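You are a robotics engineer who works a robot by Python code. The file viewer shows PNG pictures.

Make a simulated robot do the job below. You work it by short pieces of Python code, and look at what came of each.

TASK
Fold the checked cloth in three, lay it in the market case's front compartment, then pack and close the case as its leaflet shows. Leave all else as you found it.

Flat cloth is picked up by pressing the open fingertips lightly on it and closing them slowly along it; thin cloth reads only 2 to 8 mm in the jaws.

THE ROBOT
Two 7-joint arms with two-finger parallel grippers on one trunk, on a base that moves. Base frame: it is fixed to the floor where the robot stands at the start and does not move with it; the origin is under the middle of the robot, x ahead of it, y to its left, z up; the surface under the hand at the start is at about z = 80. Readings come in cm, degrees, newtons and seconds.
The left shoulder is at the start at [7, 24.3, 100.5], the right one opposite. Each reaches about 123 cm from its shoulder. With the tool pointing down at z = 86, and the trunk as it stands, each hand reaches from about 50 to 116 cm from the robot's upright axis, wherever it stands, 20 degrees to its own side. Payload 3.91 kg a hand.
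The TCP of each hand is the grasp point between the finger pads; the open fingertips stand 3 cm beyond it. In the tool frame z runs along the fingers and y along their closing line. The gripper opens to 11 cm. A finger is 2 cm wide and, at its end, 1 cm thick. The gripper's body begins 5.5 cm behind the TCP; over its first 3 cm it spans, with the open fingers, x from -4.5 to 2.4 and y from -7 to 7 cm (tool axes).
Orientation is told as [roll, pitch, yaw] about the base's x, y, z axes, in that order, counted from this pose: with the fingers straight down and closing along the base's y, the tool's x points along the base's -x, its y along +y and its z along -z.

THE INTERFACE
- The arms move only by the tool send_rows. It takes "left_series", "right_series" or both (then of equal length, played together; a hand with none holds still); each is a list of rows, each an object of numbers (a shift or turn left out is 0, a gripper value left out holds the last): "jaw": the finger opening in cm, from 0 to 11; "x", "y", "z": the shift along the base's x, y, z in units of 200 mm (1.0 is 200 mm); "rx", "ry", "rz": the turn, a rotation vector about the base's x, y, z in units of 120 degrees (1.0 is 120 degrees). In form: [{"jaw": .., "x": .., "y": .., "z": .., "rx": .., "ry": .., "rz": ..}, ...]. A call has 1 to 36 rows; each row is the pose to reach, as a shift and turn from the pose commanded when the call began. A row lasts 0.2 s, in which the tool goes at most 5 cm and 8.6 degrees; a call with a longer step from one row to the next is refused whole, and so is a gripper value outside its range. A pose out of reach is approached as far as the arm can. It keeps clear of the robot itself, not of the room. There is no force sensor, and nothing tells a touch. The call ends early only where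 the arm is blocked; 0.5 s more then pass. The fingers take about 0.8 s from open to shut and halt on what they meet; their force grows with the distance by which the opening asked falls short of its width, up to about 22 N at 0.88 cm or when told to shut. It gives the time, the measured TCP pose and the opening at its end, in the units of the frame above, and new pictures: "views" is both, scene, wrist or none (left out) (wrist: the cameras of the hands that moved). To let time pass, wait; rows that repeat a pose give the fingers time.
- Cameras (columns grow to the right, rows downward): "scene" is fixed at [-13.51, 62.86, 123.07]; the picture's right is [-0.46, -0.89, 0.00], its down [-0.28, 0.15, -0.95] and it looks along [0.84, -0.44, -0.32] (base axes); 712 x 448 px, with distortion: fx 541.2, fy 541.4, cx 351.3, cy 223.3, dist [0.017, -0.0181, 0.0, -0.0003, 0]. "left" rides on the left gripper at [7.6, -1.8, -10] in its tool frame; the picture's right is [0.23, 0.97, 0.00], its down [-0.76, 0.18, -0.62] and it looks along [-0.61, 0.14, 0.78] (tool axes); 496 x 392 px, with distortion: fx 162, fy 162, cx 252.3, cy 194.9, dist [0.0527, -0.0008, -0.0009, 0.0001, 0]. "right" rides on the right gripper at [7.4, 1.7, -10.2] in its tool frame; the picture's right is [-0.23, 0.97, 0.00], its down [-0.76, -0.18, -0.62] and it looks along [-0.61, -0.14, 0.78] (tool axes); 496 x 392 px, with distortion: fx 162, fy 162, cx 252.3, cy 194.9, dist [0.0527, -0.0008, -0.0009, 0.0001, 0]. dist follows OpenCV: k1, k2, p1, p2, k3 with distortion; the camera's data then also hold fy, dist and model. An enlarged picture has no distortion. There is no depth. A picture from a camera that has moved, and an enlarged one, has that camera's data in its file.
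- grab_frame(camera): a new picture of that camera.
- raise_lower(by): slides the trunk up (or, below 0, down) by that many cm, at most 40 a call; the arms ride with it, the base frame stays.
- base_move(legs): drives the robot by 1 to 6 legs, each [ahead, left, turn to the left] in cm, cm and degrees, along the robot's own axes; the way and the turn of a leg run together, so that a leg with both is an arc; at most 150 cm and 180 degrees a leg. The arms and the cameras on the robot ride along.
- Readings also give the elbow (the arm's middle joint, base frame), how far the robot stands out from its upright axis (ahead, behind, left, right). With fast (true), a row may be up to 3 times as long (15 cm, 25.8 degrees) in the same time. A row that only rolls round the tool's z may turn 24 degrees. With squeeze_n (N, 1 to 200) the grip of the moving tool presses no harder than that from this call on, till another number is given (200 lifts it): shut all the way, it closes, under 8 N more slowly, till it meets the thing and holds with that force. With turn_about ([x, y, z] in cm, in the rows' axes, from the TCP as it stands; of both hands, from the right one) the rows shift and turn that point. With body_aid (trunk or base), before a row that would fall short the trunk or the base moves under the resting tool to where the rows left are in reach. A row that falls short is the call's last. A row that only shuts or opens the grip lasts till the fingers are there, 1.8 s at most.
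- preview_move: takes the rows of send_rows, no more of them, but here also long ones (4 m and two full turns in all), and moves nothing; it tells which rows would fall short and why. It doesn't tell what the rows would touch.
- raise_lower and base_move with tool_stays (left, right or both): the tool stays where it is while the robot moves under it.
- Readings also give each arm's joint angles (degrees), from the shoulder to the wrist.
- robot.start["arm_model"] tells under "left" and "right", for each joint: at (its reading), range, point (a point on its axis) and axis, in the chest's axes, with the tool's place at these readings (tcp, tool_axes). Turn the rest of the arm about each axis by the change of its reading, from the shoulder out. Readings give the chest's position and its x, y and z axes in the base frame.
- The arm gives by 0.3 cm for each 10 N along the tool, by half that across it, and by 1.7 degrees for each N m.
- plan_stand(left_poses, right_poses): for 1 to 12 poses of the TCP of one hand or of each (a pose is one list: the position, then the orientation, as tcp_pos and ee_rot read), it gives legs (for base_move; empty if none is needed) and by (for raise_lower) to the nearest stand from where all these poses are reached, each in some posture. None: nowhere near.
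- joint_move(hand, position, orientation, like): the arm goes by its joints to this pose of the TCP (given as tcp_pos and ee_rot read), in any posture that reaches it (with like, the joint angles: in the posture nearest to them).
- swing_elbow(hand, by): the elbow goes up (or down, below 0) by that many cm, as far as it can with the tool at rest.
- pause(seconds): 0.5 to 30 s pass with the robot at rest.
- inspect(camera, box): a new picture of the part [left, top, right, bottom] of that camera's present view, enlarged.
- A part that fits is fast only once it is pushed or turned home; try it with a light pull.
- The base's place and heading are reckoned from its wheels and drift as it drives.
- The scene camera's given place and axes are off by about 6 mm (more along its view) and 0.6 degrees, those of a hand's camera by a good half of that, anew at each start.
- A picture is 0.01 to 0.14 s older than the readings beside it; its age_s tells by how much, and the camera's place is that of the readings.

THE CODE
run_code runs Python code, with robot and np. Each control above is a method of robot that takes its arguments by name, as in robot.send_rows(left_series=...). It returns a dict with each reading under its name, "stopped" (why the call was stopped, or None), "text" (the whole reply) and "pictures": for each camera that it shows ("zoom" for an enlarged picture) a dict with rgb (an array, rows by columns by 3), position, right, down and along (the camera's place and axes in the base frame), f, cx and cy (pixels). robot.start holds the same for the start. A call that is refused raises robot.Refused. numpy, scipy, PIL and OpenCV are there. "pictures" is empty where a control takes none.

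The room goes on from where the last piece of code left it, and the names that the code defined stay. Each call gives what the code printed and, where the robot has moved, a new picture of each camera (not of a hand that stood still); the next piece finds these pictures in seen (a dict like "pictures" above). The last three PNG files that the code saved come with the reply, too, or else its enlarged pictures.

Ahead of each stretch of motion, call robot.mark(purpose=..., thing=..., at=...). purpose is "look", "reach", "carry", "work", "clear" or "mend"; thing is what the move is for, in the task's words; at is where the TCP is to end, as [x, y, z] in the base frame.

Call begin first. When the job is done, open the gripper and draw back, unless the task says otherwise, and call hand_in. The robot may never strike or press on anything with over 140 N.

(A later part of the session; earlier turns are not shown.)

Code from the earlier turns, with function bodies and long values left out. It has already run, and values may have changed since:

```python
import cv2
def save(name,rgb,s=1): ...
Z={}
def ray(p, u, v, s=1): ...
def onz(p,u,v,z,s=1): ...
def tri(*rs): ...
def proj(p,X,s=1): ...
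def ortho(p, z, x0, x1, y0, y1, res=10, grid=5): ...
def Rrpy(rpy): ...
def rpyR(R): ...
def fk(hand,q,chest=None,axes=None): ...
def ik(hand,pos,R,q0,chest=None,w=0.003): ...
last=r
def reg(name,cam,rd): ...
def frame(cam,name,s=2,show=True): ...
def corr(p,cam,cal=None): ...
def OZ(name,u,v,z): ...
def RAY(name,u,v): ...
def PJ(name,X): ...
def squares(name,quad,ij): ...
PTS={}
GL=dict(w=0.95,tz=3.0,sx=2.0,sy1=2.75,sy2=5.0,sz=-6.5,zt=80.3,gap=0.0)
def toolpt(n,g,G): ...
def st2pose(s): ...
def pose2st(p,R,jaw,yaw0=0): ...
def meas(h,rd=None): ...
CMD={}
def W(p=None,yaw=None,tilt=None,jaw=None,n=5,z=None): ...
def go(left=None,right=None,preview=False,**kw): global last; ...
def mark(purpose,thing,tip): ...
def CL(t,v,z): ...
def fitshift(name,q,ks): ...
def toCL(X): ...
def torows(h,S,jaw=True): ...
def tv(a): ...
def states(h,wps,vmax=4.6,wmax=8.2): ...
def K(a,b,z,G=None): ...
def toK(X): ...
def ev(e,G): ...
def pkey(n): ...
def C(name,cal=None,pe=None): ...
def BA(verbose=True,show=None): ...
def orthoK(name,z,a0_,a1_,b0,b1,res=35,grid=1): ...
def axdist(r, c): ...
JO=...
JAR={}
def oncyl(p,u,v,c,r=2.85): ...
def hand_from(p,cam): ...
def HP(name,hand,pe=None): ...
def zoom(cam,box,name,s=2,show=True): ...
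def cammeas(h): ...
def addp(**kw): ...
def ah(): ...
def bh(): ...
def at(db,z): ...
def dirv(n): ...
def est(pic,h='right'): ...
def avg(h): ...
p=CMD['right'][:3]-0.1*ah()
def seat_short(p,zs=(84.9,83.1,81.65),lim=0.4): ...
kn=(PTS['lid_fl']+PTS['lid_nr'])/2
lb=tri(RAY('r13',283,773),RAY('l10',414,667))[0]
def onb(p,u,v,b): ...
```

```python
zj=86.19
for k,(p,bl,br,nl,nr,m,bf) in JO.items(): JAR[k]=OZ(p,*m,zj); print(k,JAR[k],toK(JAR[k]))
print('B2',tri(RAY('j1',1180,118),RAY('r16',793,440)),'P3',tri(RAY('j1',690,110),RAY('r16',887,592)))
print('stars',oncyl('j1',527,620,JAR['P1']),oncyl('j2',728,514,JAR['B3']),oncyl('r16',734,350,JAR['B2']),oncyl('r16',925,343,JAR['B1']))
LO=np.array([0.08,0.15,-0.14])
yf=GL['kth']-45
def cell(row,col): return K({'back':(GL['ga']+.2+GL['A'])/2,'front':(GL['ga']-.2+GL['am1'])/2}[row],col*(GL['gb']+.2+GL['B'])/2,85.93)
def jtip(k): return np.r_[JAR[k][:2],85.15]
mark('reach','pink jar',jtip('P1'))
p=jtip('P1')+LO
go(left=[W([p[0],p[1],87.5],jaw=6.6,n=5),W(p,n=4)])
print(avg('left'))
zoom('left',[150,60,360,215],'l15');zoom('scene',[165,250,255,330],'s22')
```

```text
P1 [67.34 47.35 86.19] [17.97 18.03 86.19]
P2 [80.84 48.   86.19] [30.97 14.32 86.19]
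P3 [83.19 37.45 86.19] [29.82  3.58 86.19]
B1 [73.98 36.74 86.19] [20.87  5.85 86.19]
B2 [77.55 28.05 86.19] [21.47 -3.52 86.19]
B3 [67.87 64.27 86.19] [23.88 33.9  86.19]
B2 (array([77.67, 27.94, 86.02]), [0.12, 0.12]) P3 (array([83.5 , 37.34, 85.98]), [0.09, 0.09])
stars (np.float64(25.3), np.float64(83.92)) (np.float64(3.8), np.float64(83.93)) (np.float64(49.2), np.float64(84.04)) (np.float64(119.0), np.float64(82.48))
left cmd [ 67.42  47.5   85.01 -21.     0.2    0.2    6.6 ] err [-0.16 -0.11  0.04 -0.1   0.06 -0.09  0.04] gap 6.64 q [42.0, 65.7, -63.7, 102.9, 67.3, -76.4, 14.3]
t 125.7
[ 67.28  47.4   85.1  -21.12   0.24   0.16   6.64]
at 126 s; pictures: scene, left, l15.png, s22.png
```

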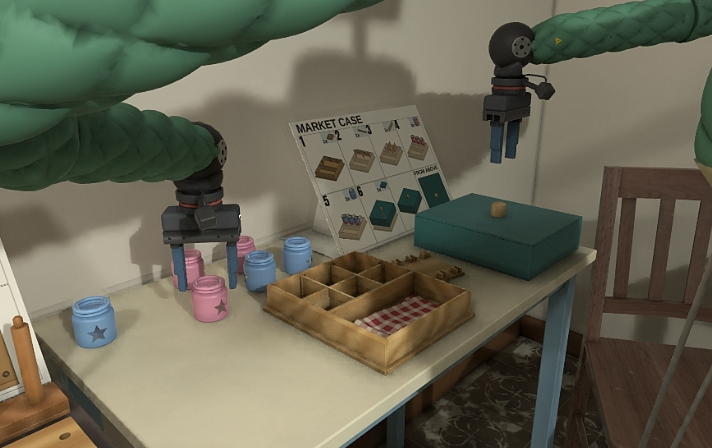

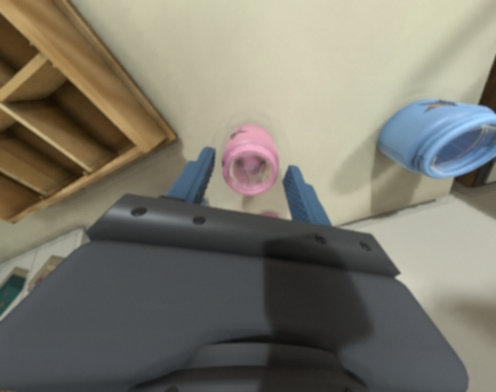

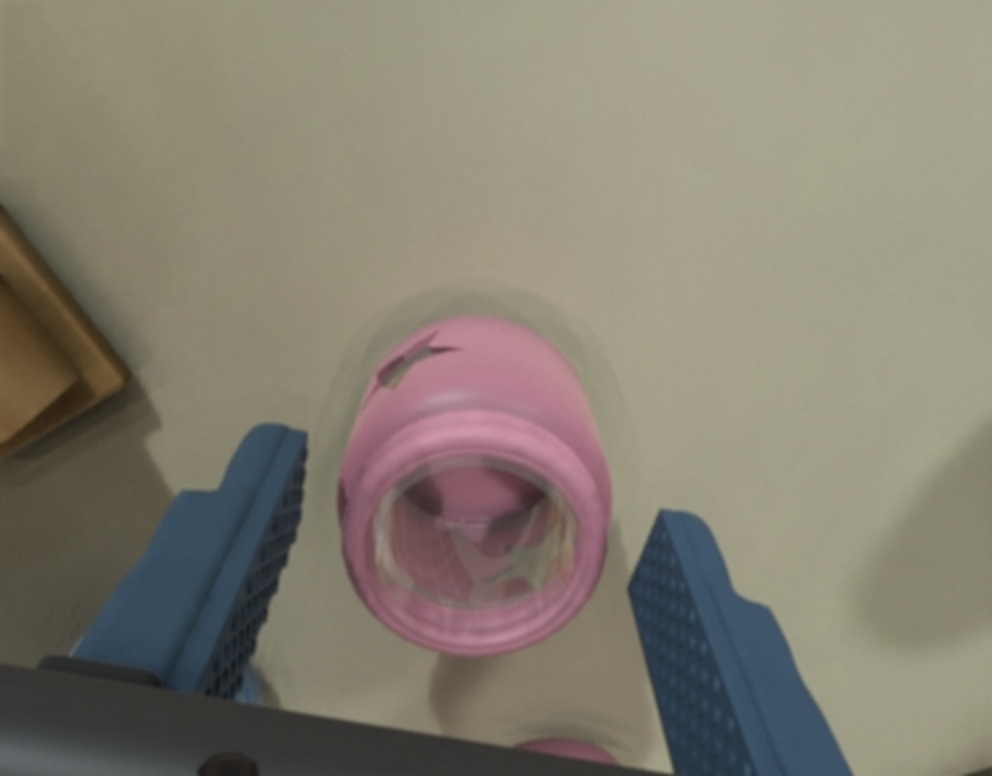

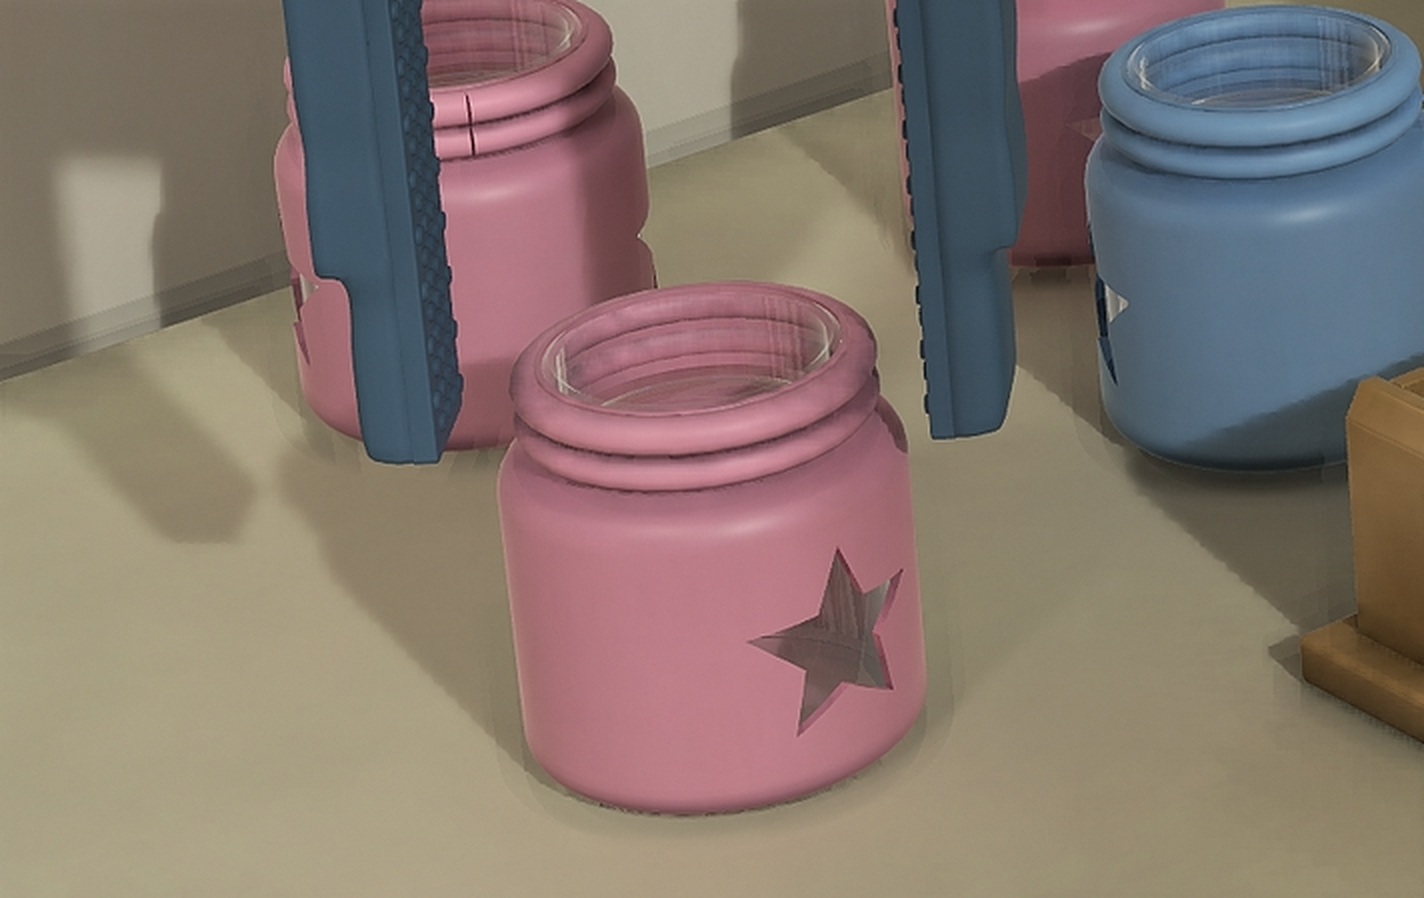

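```python
X,e=tri(RAY('l15',474,530),RAY('s22',693,348));P,R,g=HP('l15','left');print('mouth',X,e,'in tool',R.T@(X-P))
def jar_in_hand(name='lj'):
    zoom('left',[200,110,305,215],name,show=False)
    P,R,g=HP(name,'left');c=C(name)
    xs=np.arange(-3.6,3.6,.025);Xg,Yg=np.meshgrid(xs,xs,indexing='ij')
    pts=P+np.stack([Xg.ravel(),Yg.ravel(),np.full(Xg.size,2.0)],1)@R.T
    uv=proj(c,pts).reshape(len(xs),len(xs),2).astype(np.float32)
    im=cv2.remap(Z[name]['rgb'],uv[...,0],uv[...,1],cv2.INTER_CUBIC)
    o=len(xs)//2
    for r_ in(2.0,2.55): cv2.circle(im,(o,o),int(r_/.025),(0,255,0),1)
    cv2.drawMarker(im,(o,o),(255,255,0))
    return im
im0=jar_in_hand()
go(left=[W(jaw=4.3,n=1),W(n=1)])
def carry(k,row,col,name):
    c=cell(row,col)+LO; mark('carry',name,c); s=CMD['left'][:3].copy(); d=np.linalg.norm(c[:2]-s[:2])
    m1=s+(c-s)*min(.12,2/d); m2=s+(c-s)*(1-min(.12,1.5/d))
    go(left=[W(z=88.5,n=3),W([m1[0],m1[1],93],n=3),W([m2[0],m2[1],93.4],yaw=yf,n=max(4,int(d/3.2))),W([c[0],c[1],90.8],n=3)])
carry('P1','back',-1,'pink jar')
im1=jar_in_hand();save('jh.png',np.hstack([im0,im1]),2)
print(toK(avg('left')),toK(cell('back',-1)))
zoom('scene',[300,195,420,300],'s23');zoom('left',[150,40,360,215],'l16')
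```

```text
mouth [66.85 47.41 86.42] [0.01, 0.01] in tool [ 0.42 -0.15  1.73]
left cmd [ 67.42  47.5   85.01 -21.     0.2    0.2    4.3 ] err [-0.13 -0.09  0.05 -0.2  -0.09  0.08  0.57] gap 4.87 q [42.0, 65.7, -63.7, 102.8, 67.5, -76.4, 14.2]
t 126.7
left cmd [ 66.79  21.11  90.8  -26.35   0.2    0.2    4.3 ] err [-0.11 -0.12 -0.03  0.15 -0.24 -0.29  0.57] gap 4.87 q [48.4, 47.9, -66.9, 112.9, 61.3, -91.2, 32.9]
t 130.7
[ 8.85 -6.71 90.9 ] [ 8.92 -6.78 85.93]
at 131 s; pictures: scene, left, jh.png, s23.png, l16.png
```

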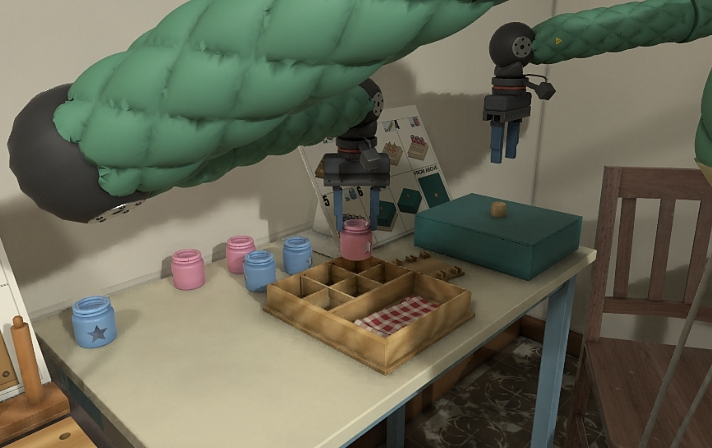

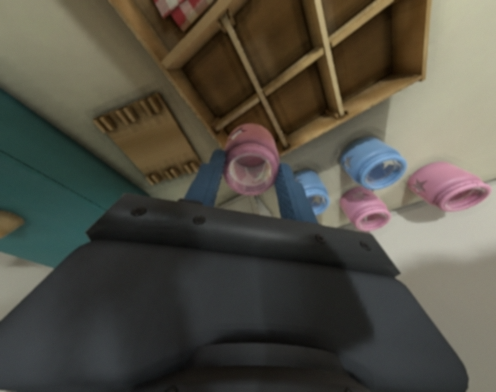

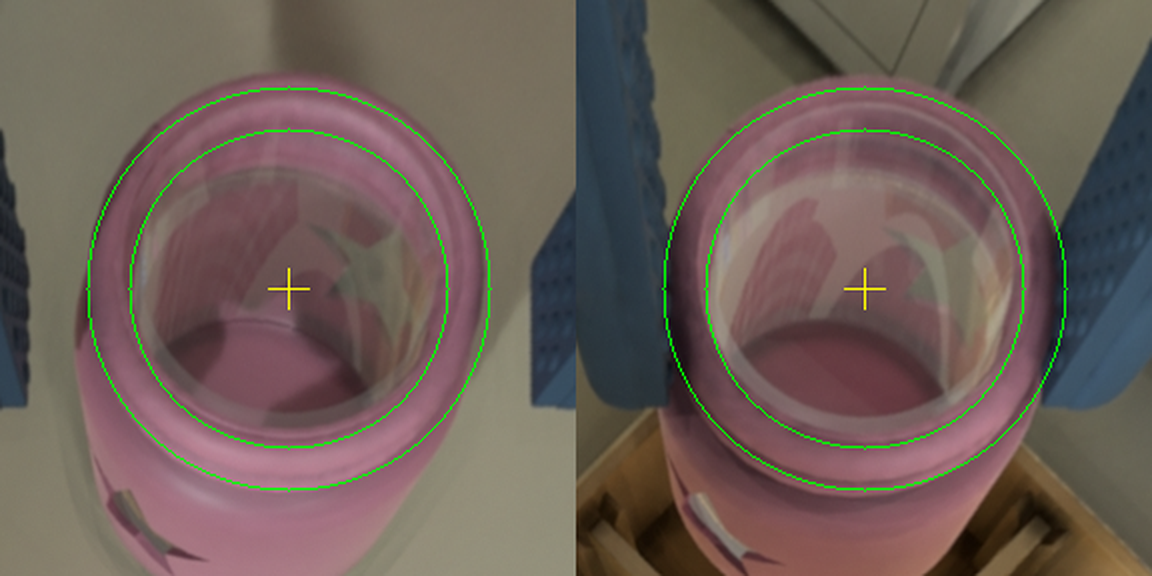

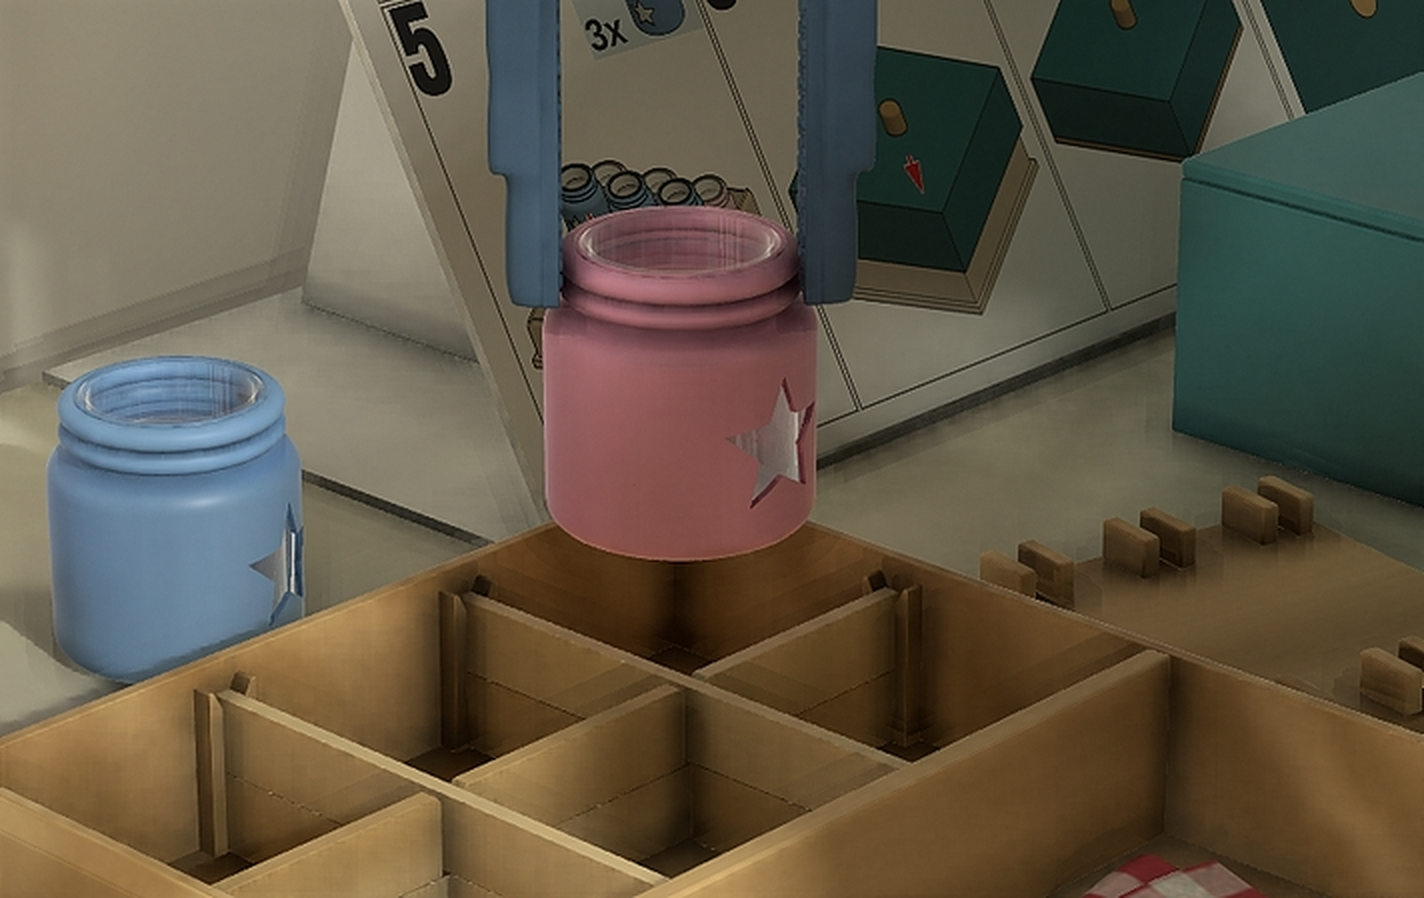

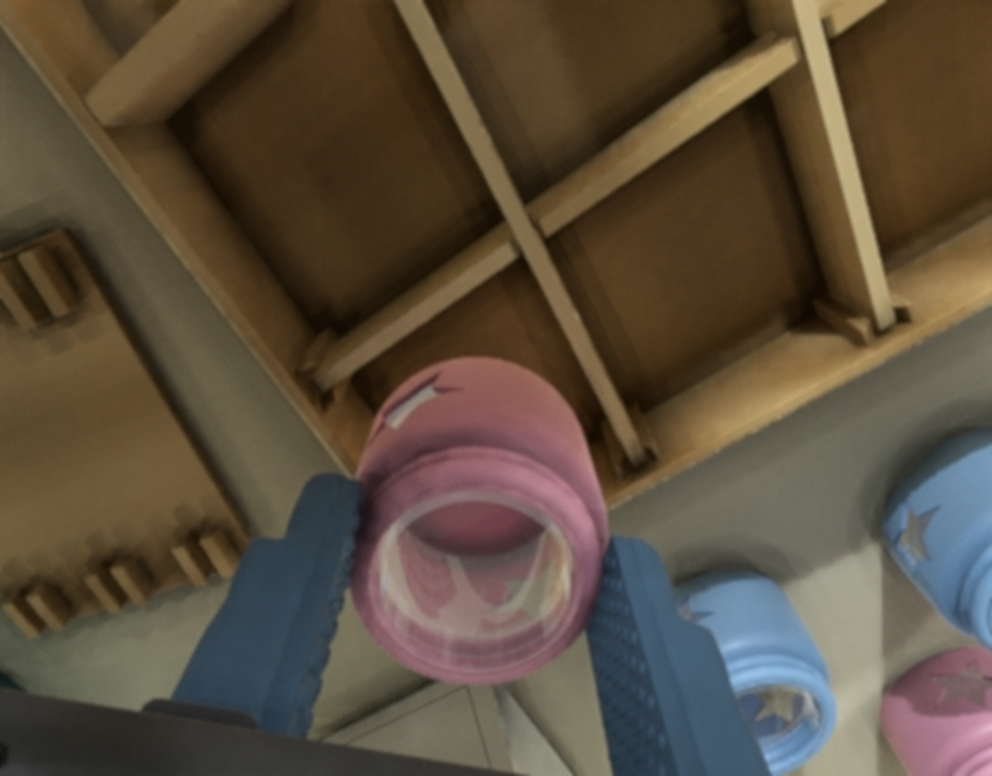

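```python
def setdown(dxy=(0,0)):
    p=CMD['left'][:3]+[dxy[0],dxy[1],0]
    go(left=[W([p[0],p[1],89.5],n=3),W(z=86.3,n=4),W(z=85.72,n=2)])
    s=avg('left');print('down',toK(s)); return s[2]<86.15
def next_jar(k,yaw,name):
    mark('clear',name,CMD['left'][:3]+[0,0,4])
    go(left=[W(jaw=6.0,n=1)])
    p=jtip(k)+LO; s=CMD['left'][:3].copy(); d=np.linalg.norm(p[:2]-s[:2]); mark('reach',{'P':'pink jar','B':'blue jar'}[k[0]],p)
    m1=s+(p-s)*min(.12,1.5/d)
    go(left=[W(z=88,n=2),W([m1[0],m1[1],90.3],jaw=6.6,n=2),W([p[0],p[1],88.3],yaw=yaw,n=max(6,int(d/2.6))),W(p,n=4)])
    print(avg('left'),JAR[k])
if setdown():
    zoom('scene',[300,215,420,300],'s24')
    next_jar('P3',-30.5,'pink jar')
    save('jh.png',jar_in_hand(),2);zoom('scene',[200,215,420,320],'s25')
```

```text
left cmd [ 66.79  21.11  85.72 -26.35   0.2    0.2    4.3 ] err [-0.14 -0.18  0.21  0.25 -0.24 -0.29  0.57] gap 4.87 q [45.9, 46.9, -68.2, 110.0, 58.3, -87.9, 31.6]
t 132.6
down [ 8.81 -6.72 85.95]
left cmd [ 66.79  21.11  85.72 -26.35   0.2    0.2    6.  ] err [-0.01 -0.05  0.05  0.25 -0.24 -0.29 -0.02] gap 5.98 q [45.9, 46.9, -68.1, 109.8, 58.4, -87.9, 31.5]
t 133.4
left cmd [ 83.27  37.6   85.01 -30.5    0.2    0.2    6.6 ] err [-0.1  -0.1   0.15  0.1  -0.22  0.16  0.01] gap 6.61 q [52.3, 47.0, -65.6, 84.1, 65.6, -82.8, 2.8]
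t 137.1
[ 83.12  37.44  85.08 -30.34  -0.01   0.32   6.61] [83.19 37.45 86.19]
at 137 s; pictures: scene, left, s24.png, jh.png, s25.png
```

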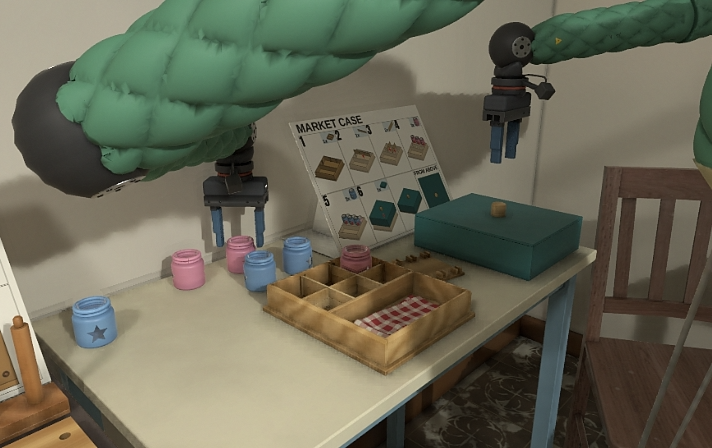

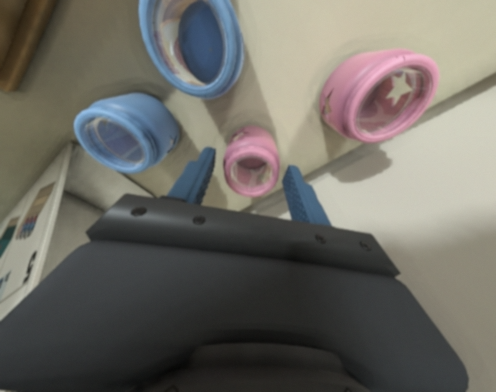

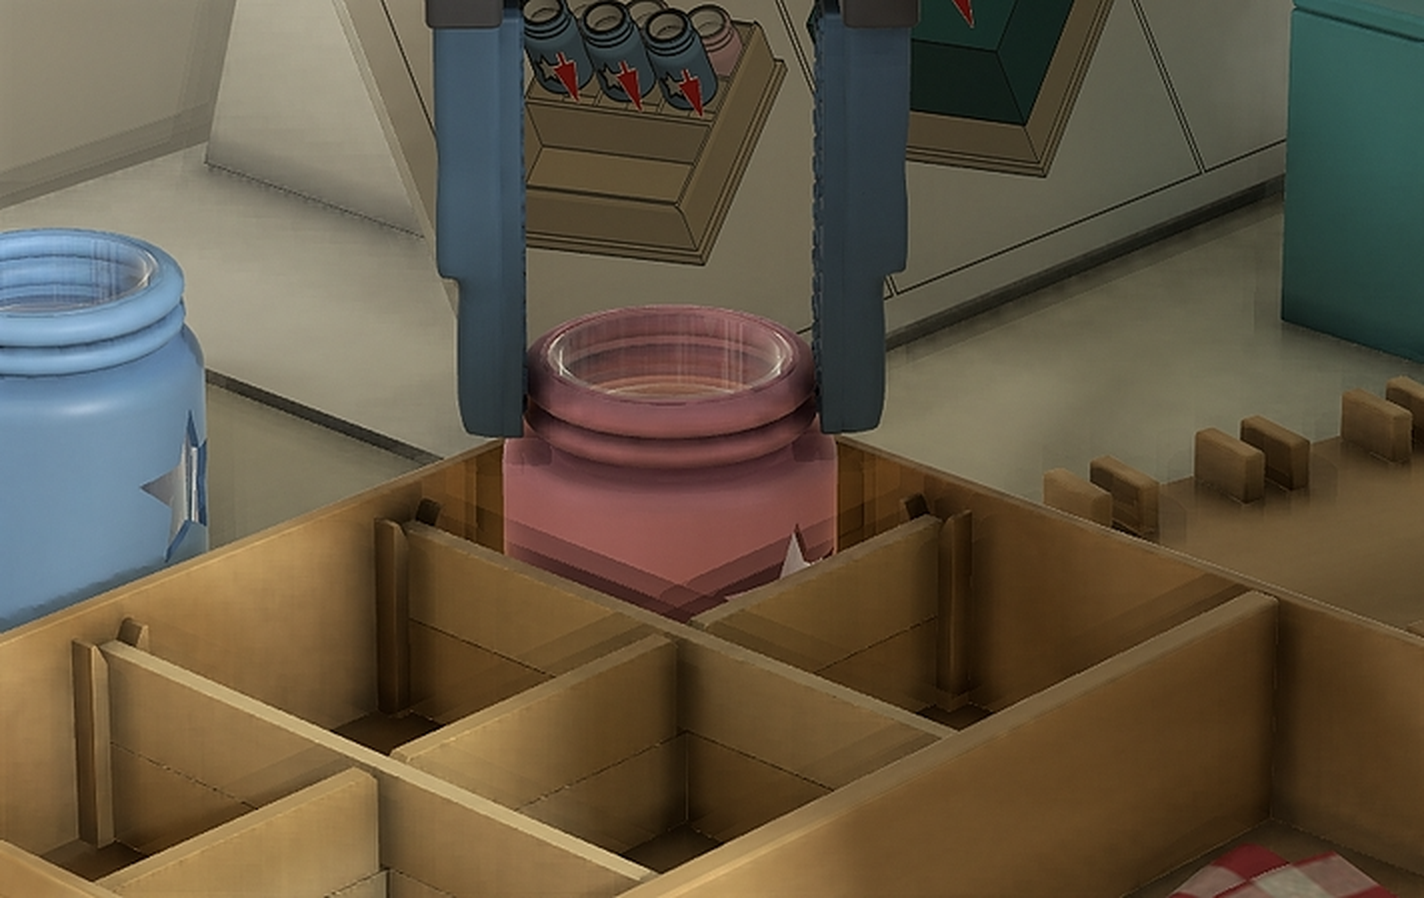

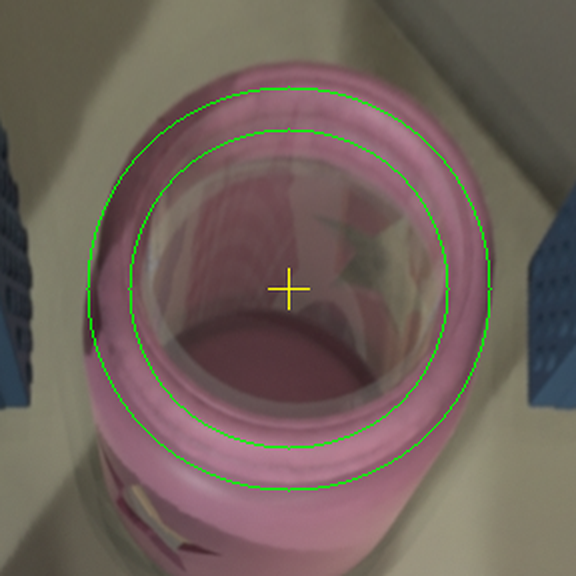

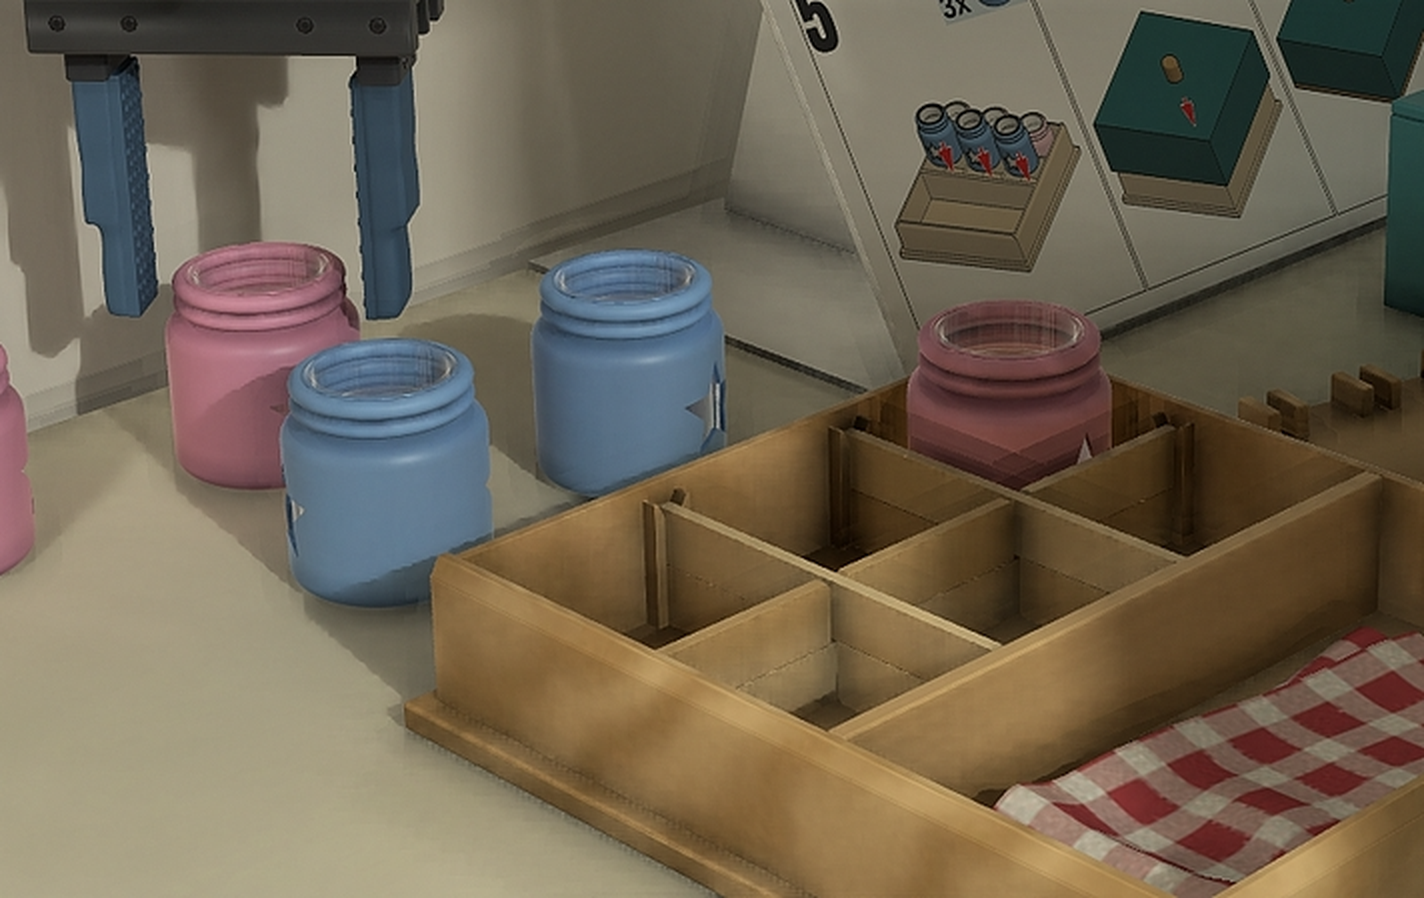

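```python
zj=86.11
for k,(p,bl,br,nl,nr,m,bf) in JO.items(): JAR[k]=OZ(p,*m,zj)
def move_jar(row,col,name,fwd):
    go(left=[W(jaw=4.3,n=1),W(n=1)])
    assert 4.7<last['left_finger_gap']<5.1
    c=cell(row,col)+LO+0.08*ah()-fwd*np.array([np.cos(np.radians(yf)),np.sin(np.radians(yf)),0])
    mark('carry',name,c); s=CMD['left'][:3].copy(); d=np.linalg.norm(c[:2]-s[:2])
    m1=s+(c-s)*min(.1,1.2/d); m2=s+(c-s)*(1-min(.1,1.0/d))
    go(left=[W(z=88.5,n=3),W([m1[0],m1[1],93],n=3),W([m2[0],m2[1],93.4],yaw=yf,n=max(4,int(d/3.2))),W([c[0],c[1],91.3],n=3),W(z=89.3,n=3),W(z=86.3,n=4),W(z=85.75,n=2)])
    s=avg('left');print('down',toK(s),'gap',last['left_finger_gap']); return s[2]<86.15
if move_jar('back',0,'pink jar',0.25):
    zoom('scene',[280,215,400,300],'s24')
    next_jar('P2',yf+69,'pink jar')
    save('jh.png',jar_in_hand(),2);zoom('scene',[160,215,400,330],'s25')
```

```text
left cmd [ 83.27  37.6   85.01 -30.5    0.2    0.2    4.3 ] err [-0.06 -0.15  0.13  0.1  -0.31  0.21  0.57] gap 4.87 q [52.3, 46.9, -65.6, 84.0, 65.7, -82.8, 2.7]
t 137.8
left cmd [ 64.47  27.66  85.75 -26.35   0.2    0.2    4.3 ] err [-0.11 -0.14  0.18  0.05 -0.29 -0.16  0.57] gap 4.87 q [43.9, 54.1, -67.2, 112.7, 59.9, -84.8, 28.2]
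t 143.0
down [ 8.77  0.21 85.87] gap 4.87
left cmd [ 64.47  27.66  85.75 -26.35   0.2    0.2    6.  ] err [-0.07 -0.16  0.23  0.05 -0.38 -0.11 -0.05] gap 5.95 q [43.9, 54.0, -67.1, 112.6, 60.1, -84.8, 28.2]
t 143.8
left cmd [81.13 48.11 85.01 42.65  0.2   0.2   6.6 ] err [-0.08 -0.04  0.23  0.05  0.23 -0.08 -0.02] gap 6.58 q [45.7, 52.5, -56.4, 83.5, 64.6, -83.4, 67.5]
t 148.1
[81.1  48.07 85.18 42.74  0.43  0.2   6.58] [81.05 47.96 86.11]
at 148 s; pictures: scene, left, s24.png, jh.png, s25.png
```

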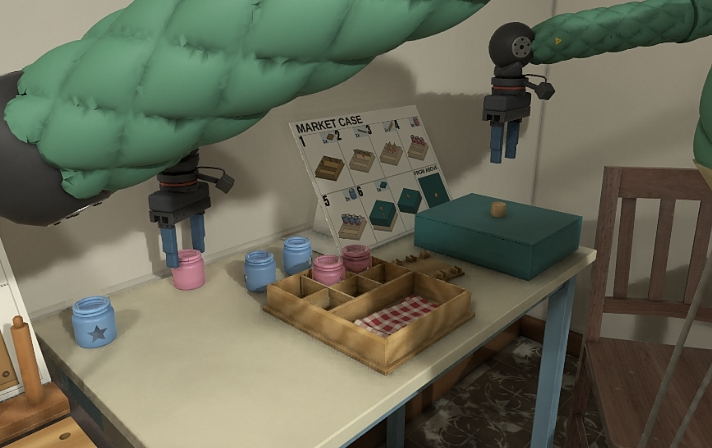

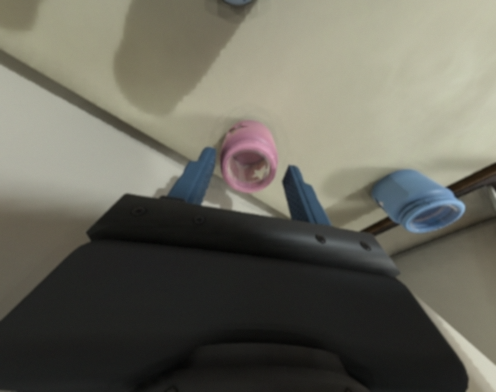

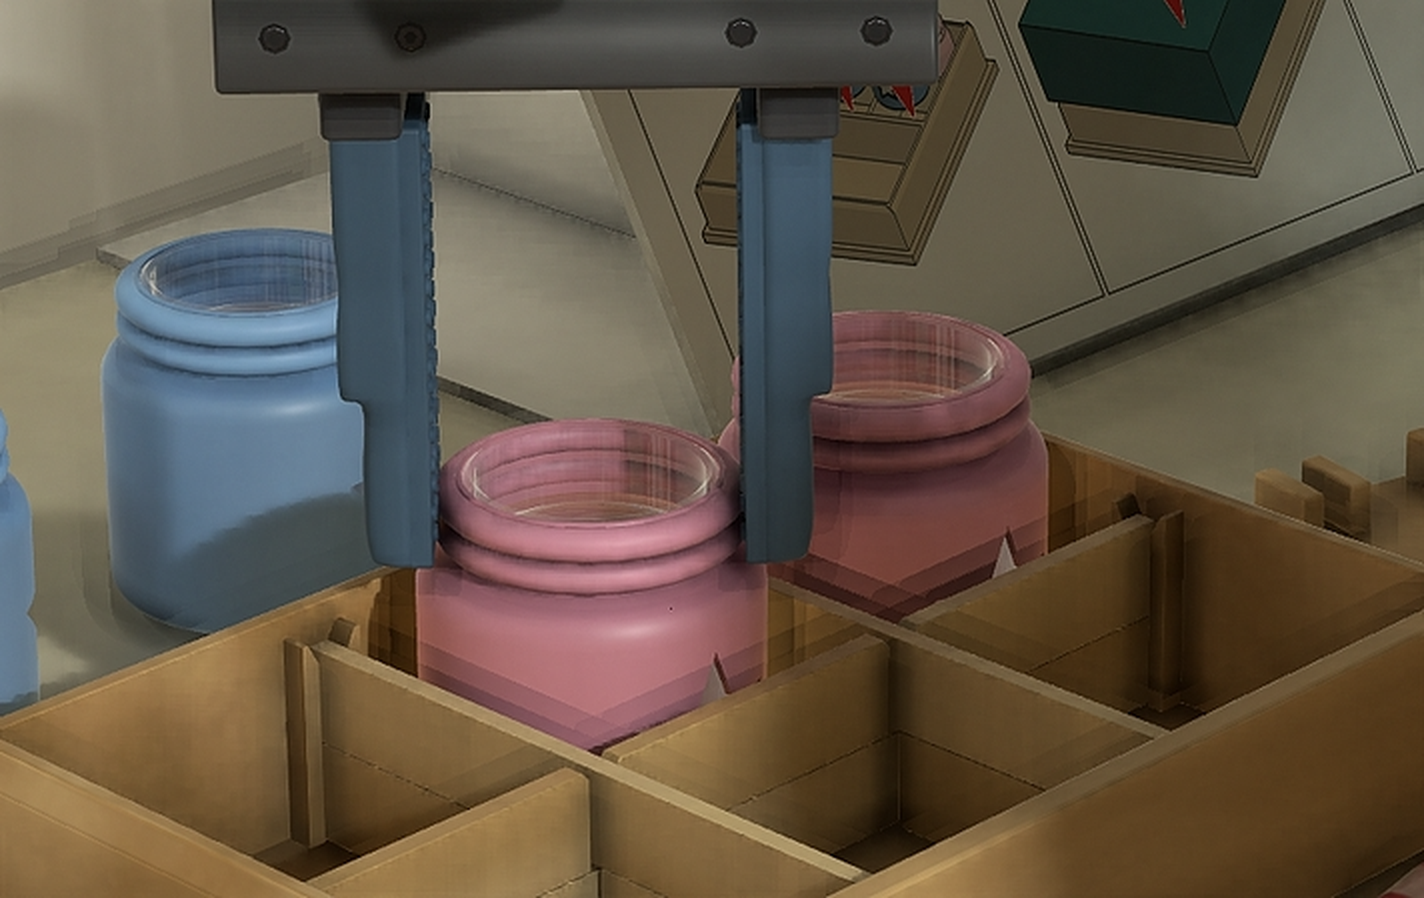

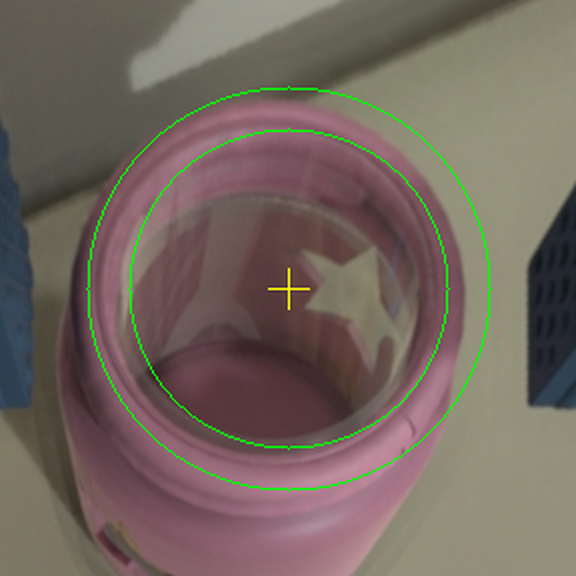

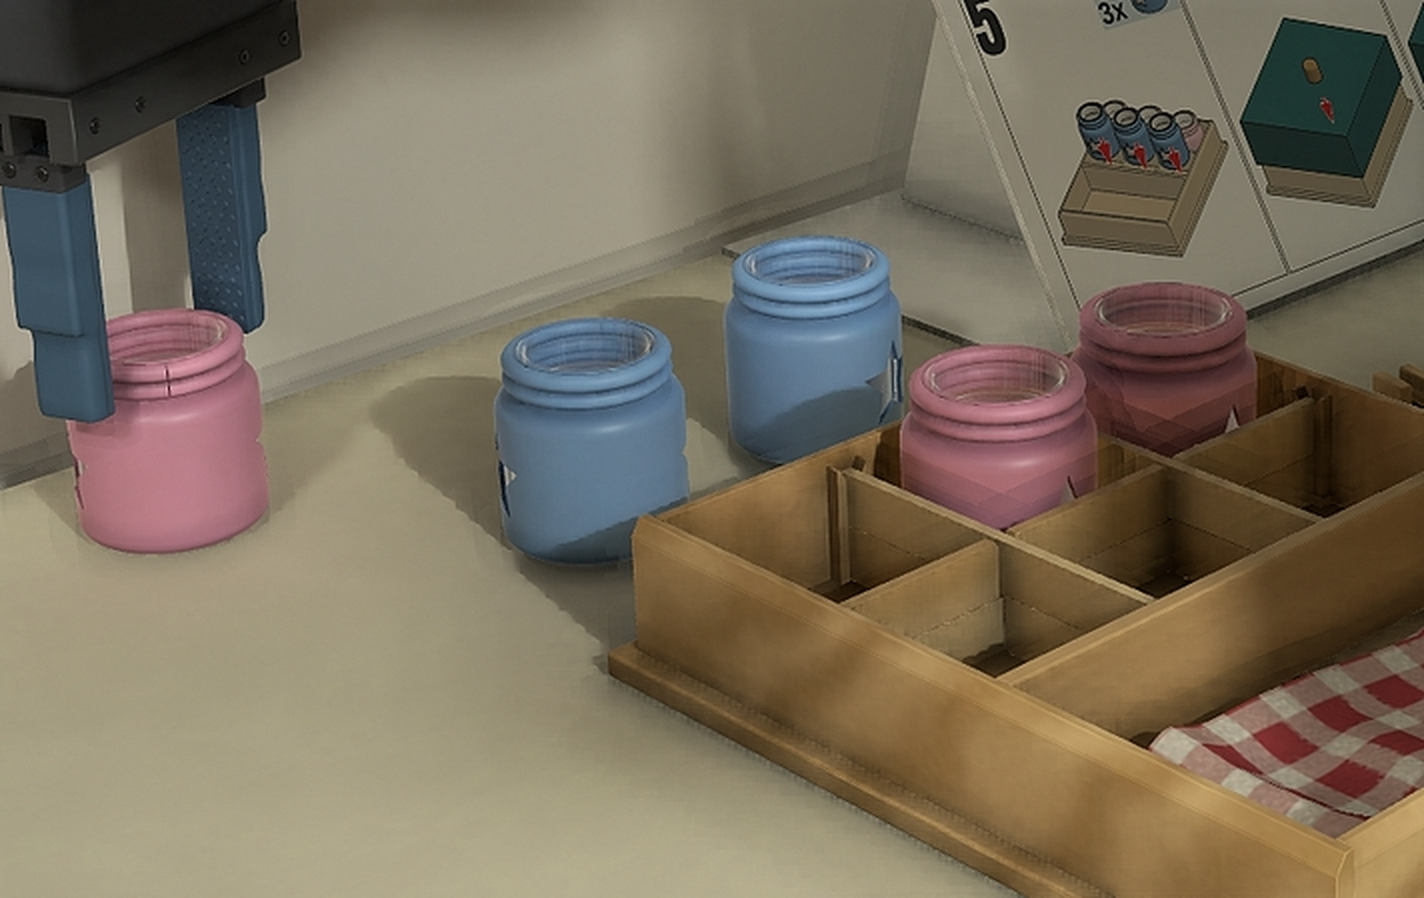

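```python
def move_jar(row,col,name,fwd,lat=0,dz=0):
    y=np.radians(CMD['left'][3]); p=CMD['left'][:3]+lat*np.array([-np.sin(y),np.cos(y),0])+[0,0,dz]
    go(left=([W(p,jaw=5.8,n=1)] if (lat or dz) else [])+[W(jaw=4.3,n=1),W(n=1)])
    assert 4.7<last['left_finger_gap']<5.1
    c=cell(row,col)+LO+0.08*ah()-fwd*np.array([np.cos(np.radians(yf)),np.sin(np.radians(yf)),0])
    mark('carry',name,c); s=CMD['left'][:3].copy(); d=np.linalg.norm(c[:2]-s[:2])
    m1=s+(c-s)*min(.1,1.2/d); m2=s+(c-s)*(1-min(.1,0.6/d))
    go(left=[W(z=88.5,n=3),W([m1[0],m1[1],93],n=3),W([m2[0],m2[1],93.4],yaw=yf,n=max(4,int(d/3.2))),W([c[0],c[1],91.6],n=3),W(z=89.3,n=3),W(z=86.3,n=4),W(z=85.72,n=2)])
    s=avg('left');print('down',toK(s),'gap',last['left_finger_gap']); return s[2]<86.15
if move_jar('back',1,'pink jar',-0.12,lat=-0.25,dz=-0.08):
    zoom('scene',[260,225,400,320],'s24')
    next_jar('B1',yf+63,'blue jar')
    save('jh.png',jar_in_hand(),2);zoom('scene',[200,215,420,330],'s25')
```

```text
left cmd [81.3  47.93 84.93 42.65  0.2   0.2   4.3 ] err [-0.05 -0.04  0.05  0.05  0.16 -0.    0.58] gap 4.88 q [45.7, 52.2, -56.4, 83.3, 64.5, -83.4, 67.5]
t 148.9
left cmd [ 62.64  33.92  85.72 -26.35   0.2    0.2    4.3 ] err [-0.09 -0.11  0.2   0.15 -0.11 -0.24  0.58] gap 4.88 q [41.9, 60.5, -65.9, 114.1, 61.4, -81.6, 24.6]
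t 154.8
down [ 9.05  6.78 85.93] gap 4.88
left cmd [ 62.64  33.92  85.72 -26.35   0.2    0.2    6.  ] err [-0.11 -0.15  0.16  0.15 -0.11 -0.24  0.02] gap 6.02 q [41.8, 60.4, -65.9, 114.1, 61.4, -81.6, 24.6]
t 155.7
left cmd [74.25 36.83 85.01 36.65  0.2   0.2   6.6 ] err [-0.07 -0.01  0.04 -0.05  0.04 -0.02  0.02] gap 6.62 q [42.4, 52.2, -58.2, 97.8, 61.6, -85.5, 75.4]
t 159.4
[74.25 36.86 85.08 36.63  0.24  0.16  6.62] [74.17 36.68 86.11]
at 159 s; pictures: scene, left, s24.png, jh.png, s25.png
```

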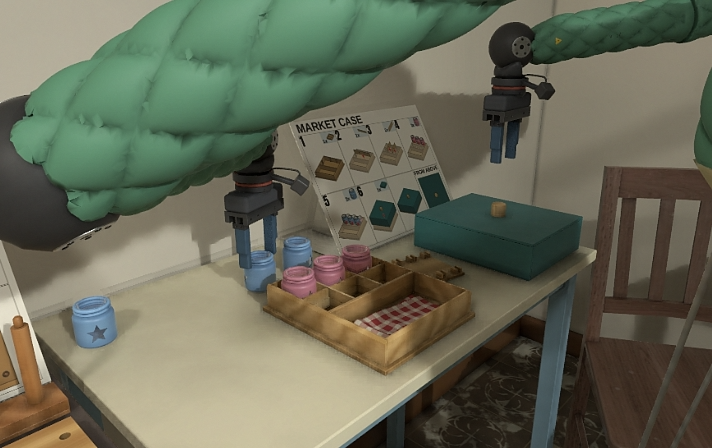

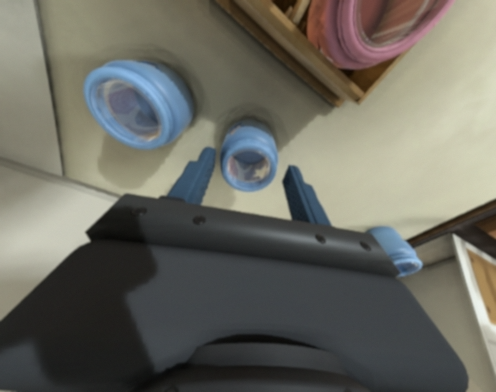

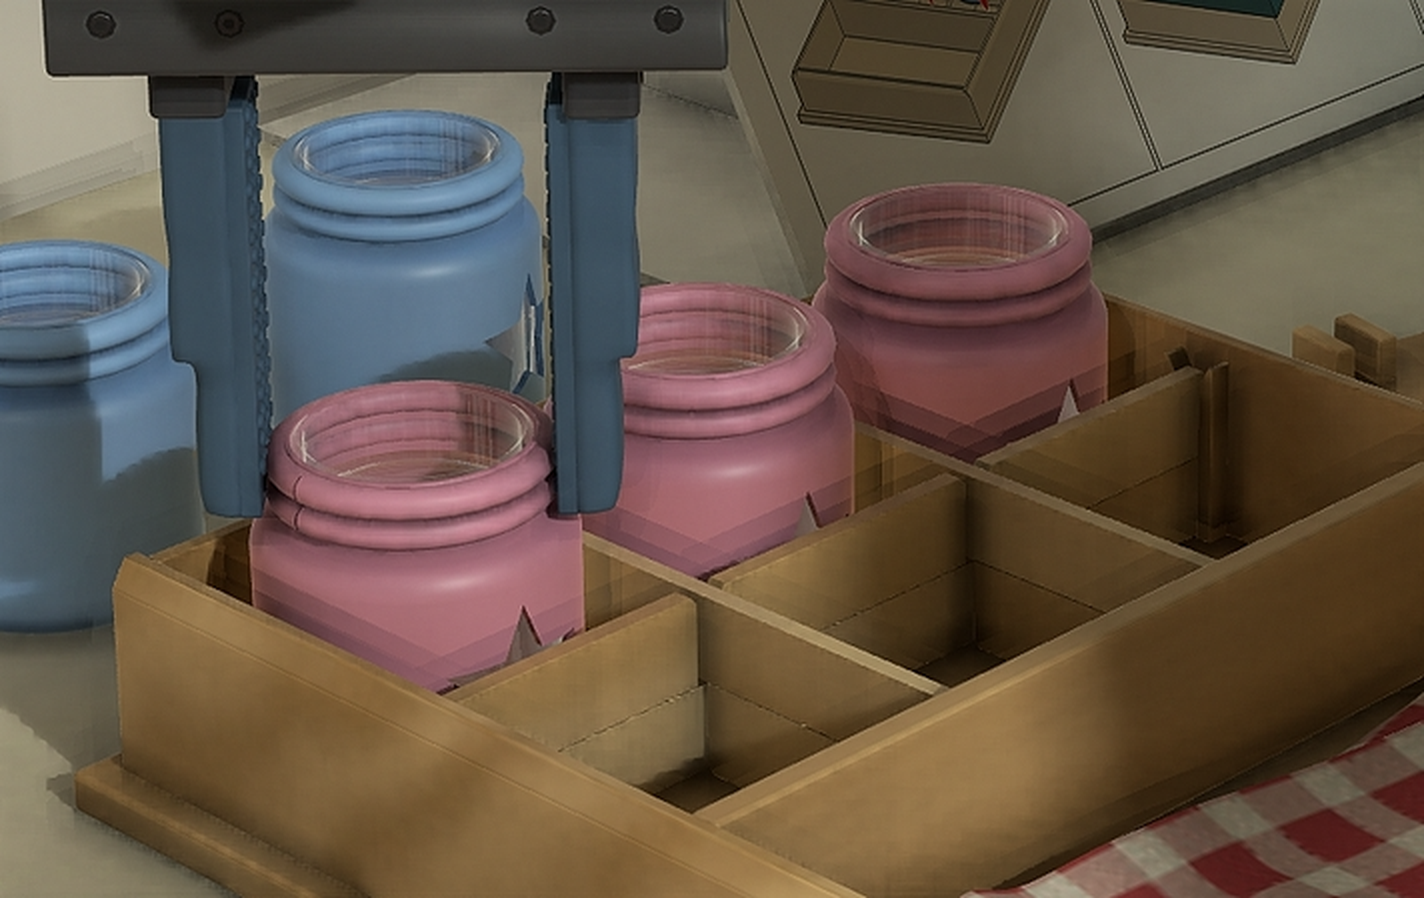

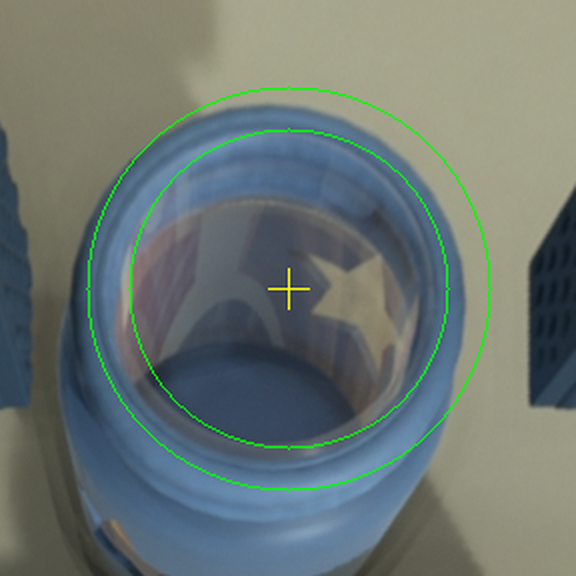

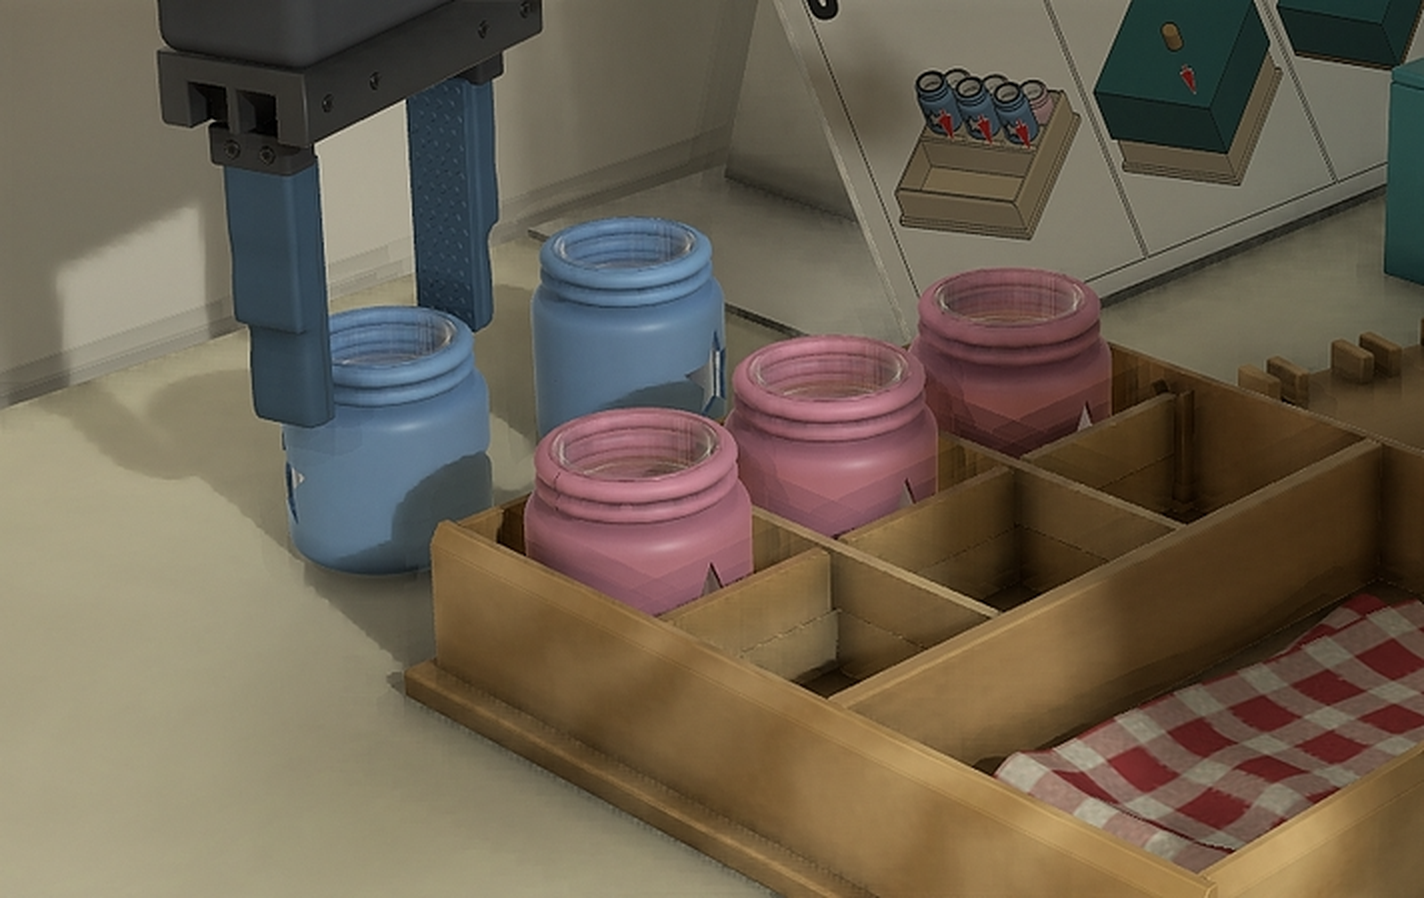

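```python
if move_jar('front',-1,'blue jar',-0.2,lat=-0.25):
    zoom('scene',[280,215,420,310],'s24')
    next_jar('B2',yf+24,'blue jar')
    save('jh.png',jar_in_hand(),2);zoom('scene',[230,215,450,330],'s25')
```

```text
left cmd [74.4  36.63 85.01 36.65  0.2   0.2   4.3 ] err [-0.07 -0.13  0.29 -0.05 -0.1  -0.    0.56] gap 4.86 q [42.5, 51.9, -58.2, 97.7, 61.6, -85.6, 75.4]
t 160.3
left cmd [ 60.58  18.86  85.72 -26.35   0.2    0.2    4.3 ] err [ 0.03 -0.13  0.26  0.25 -0.02 -0.06  0.56] gap 4.86 q [43.9, 47.8, -69.9, 116.9, 56.0, -89.1, 37.8]
t 166.4
down [ 2.42 -6.95 85.95] gap 4.86
left cmd [ 60.58  18.86  85.72 -26.35   0.2    0.2    6.  ] err [-0.07 -0.12  0.02  0.25 -0.07  0.07 -0.04] gap 5.96 q [43.8, 47.9, -69.9, 116.9, 56.0, -89.0, 37.7]
t 167.3
left cmd [77.83 28.12 85.01 -2.35  0.2   0.2   6.6 ] err [ 0.   -0.04  0.03  0.05  0.01 -0.01 -0.04] gap 6.56 q [48.5, 44.7, -64.2, 94.3, 61.0, -86.6, 41.5]
t 171.0
[77.78 28.1  85.06 -2.32  0.29  0.17  6.56] [77.75 27.97 86.11]
at 171 s; pictures: scene, left, s24.png, jh.png, s25.png
```

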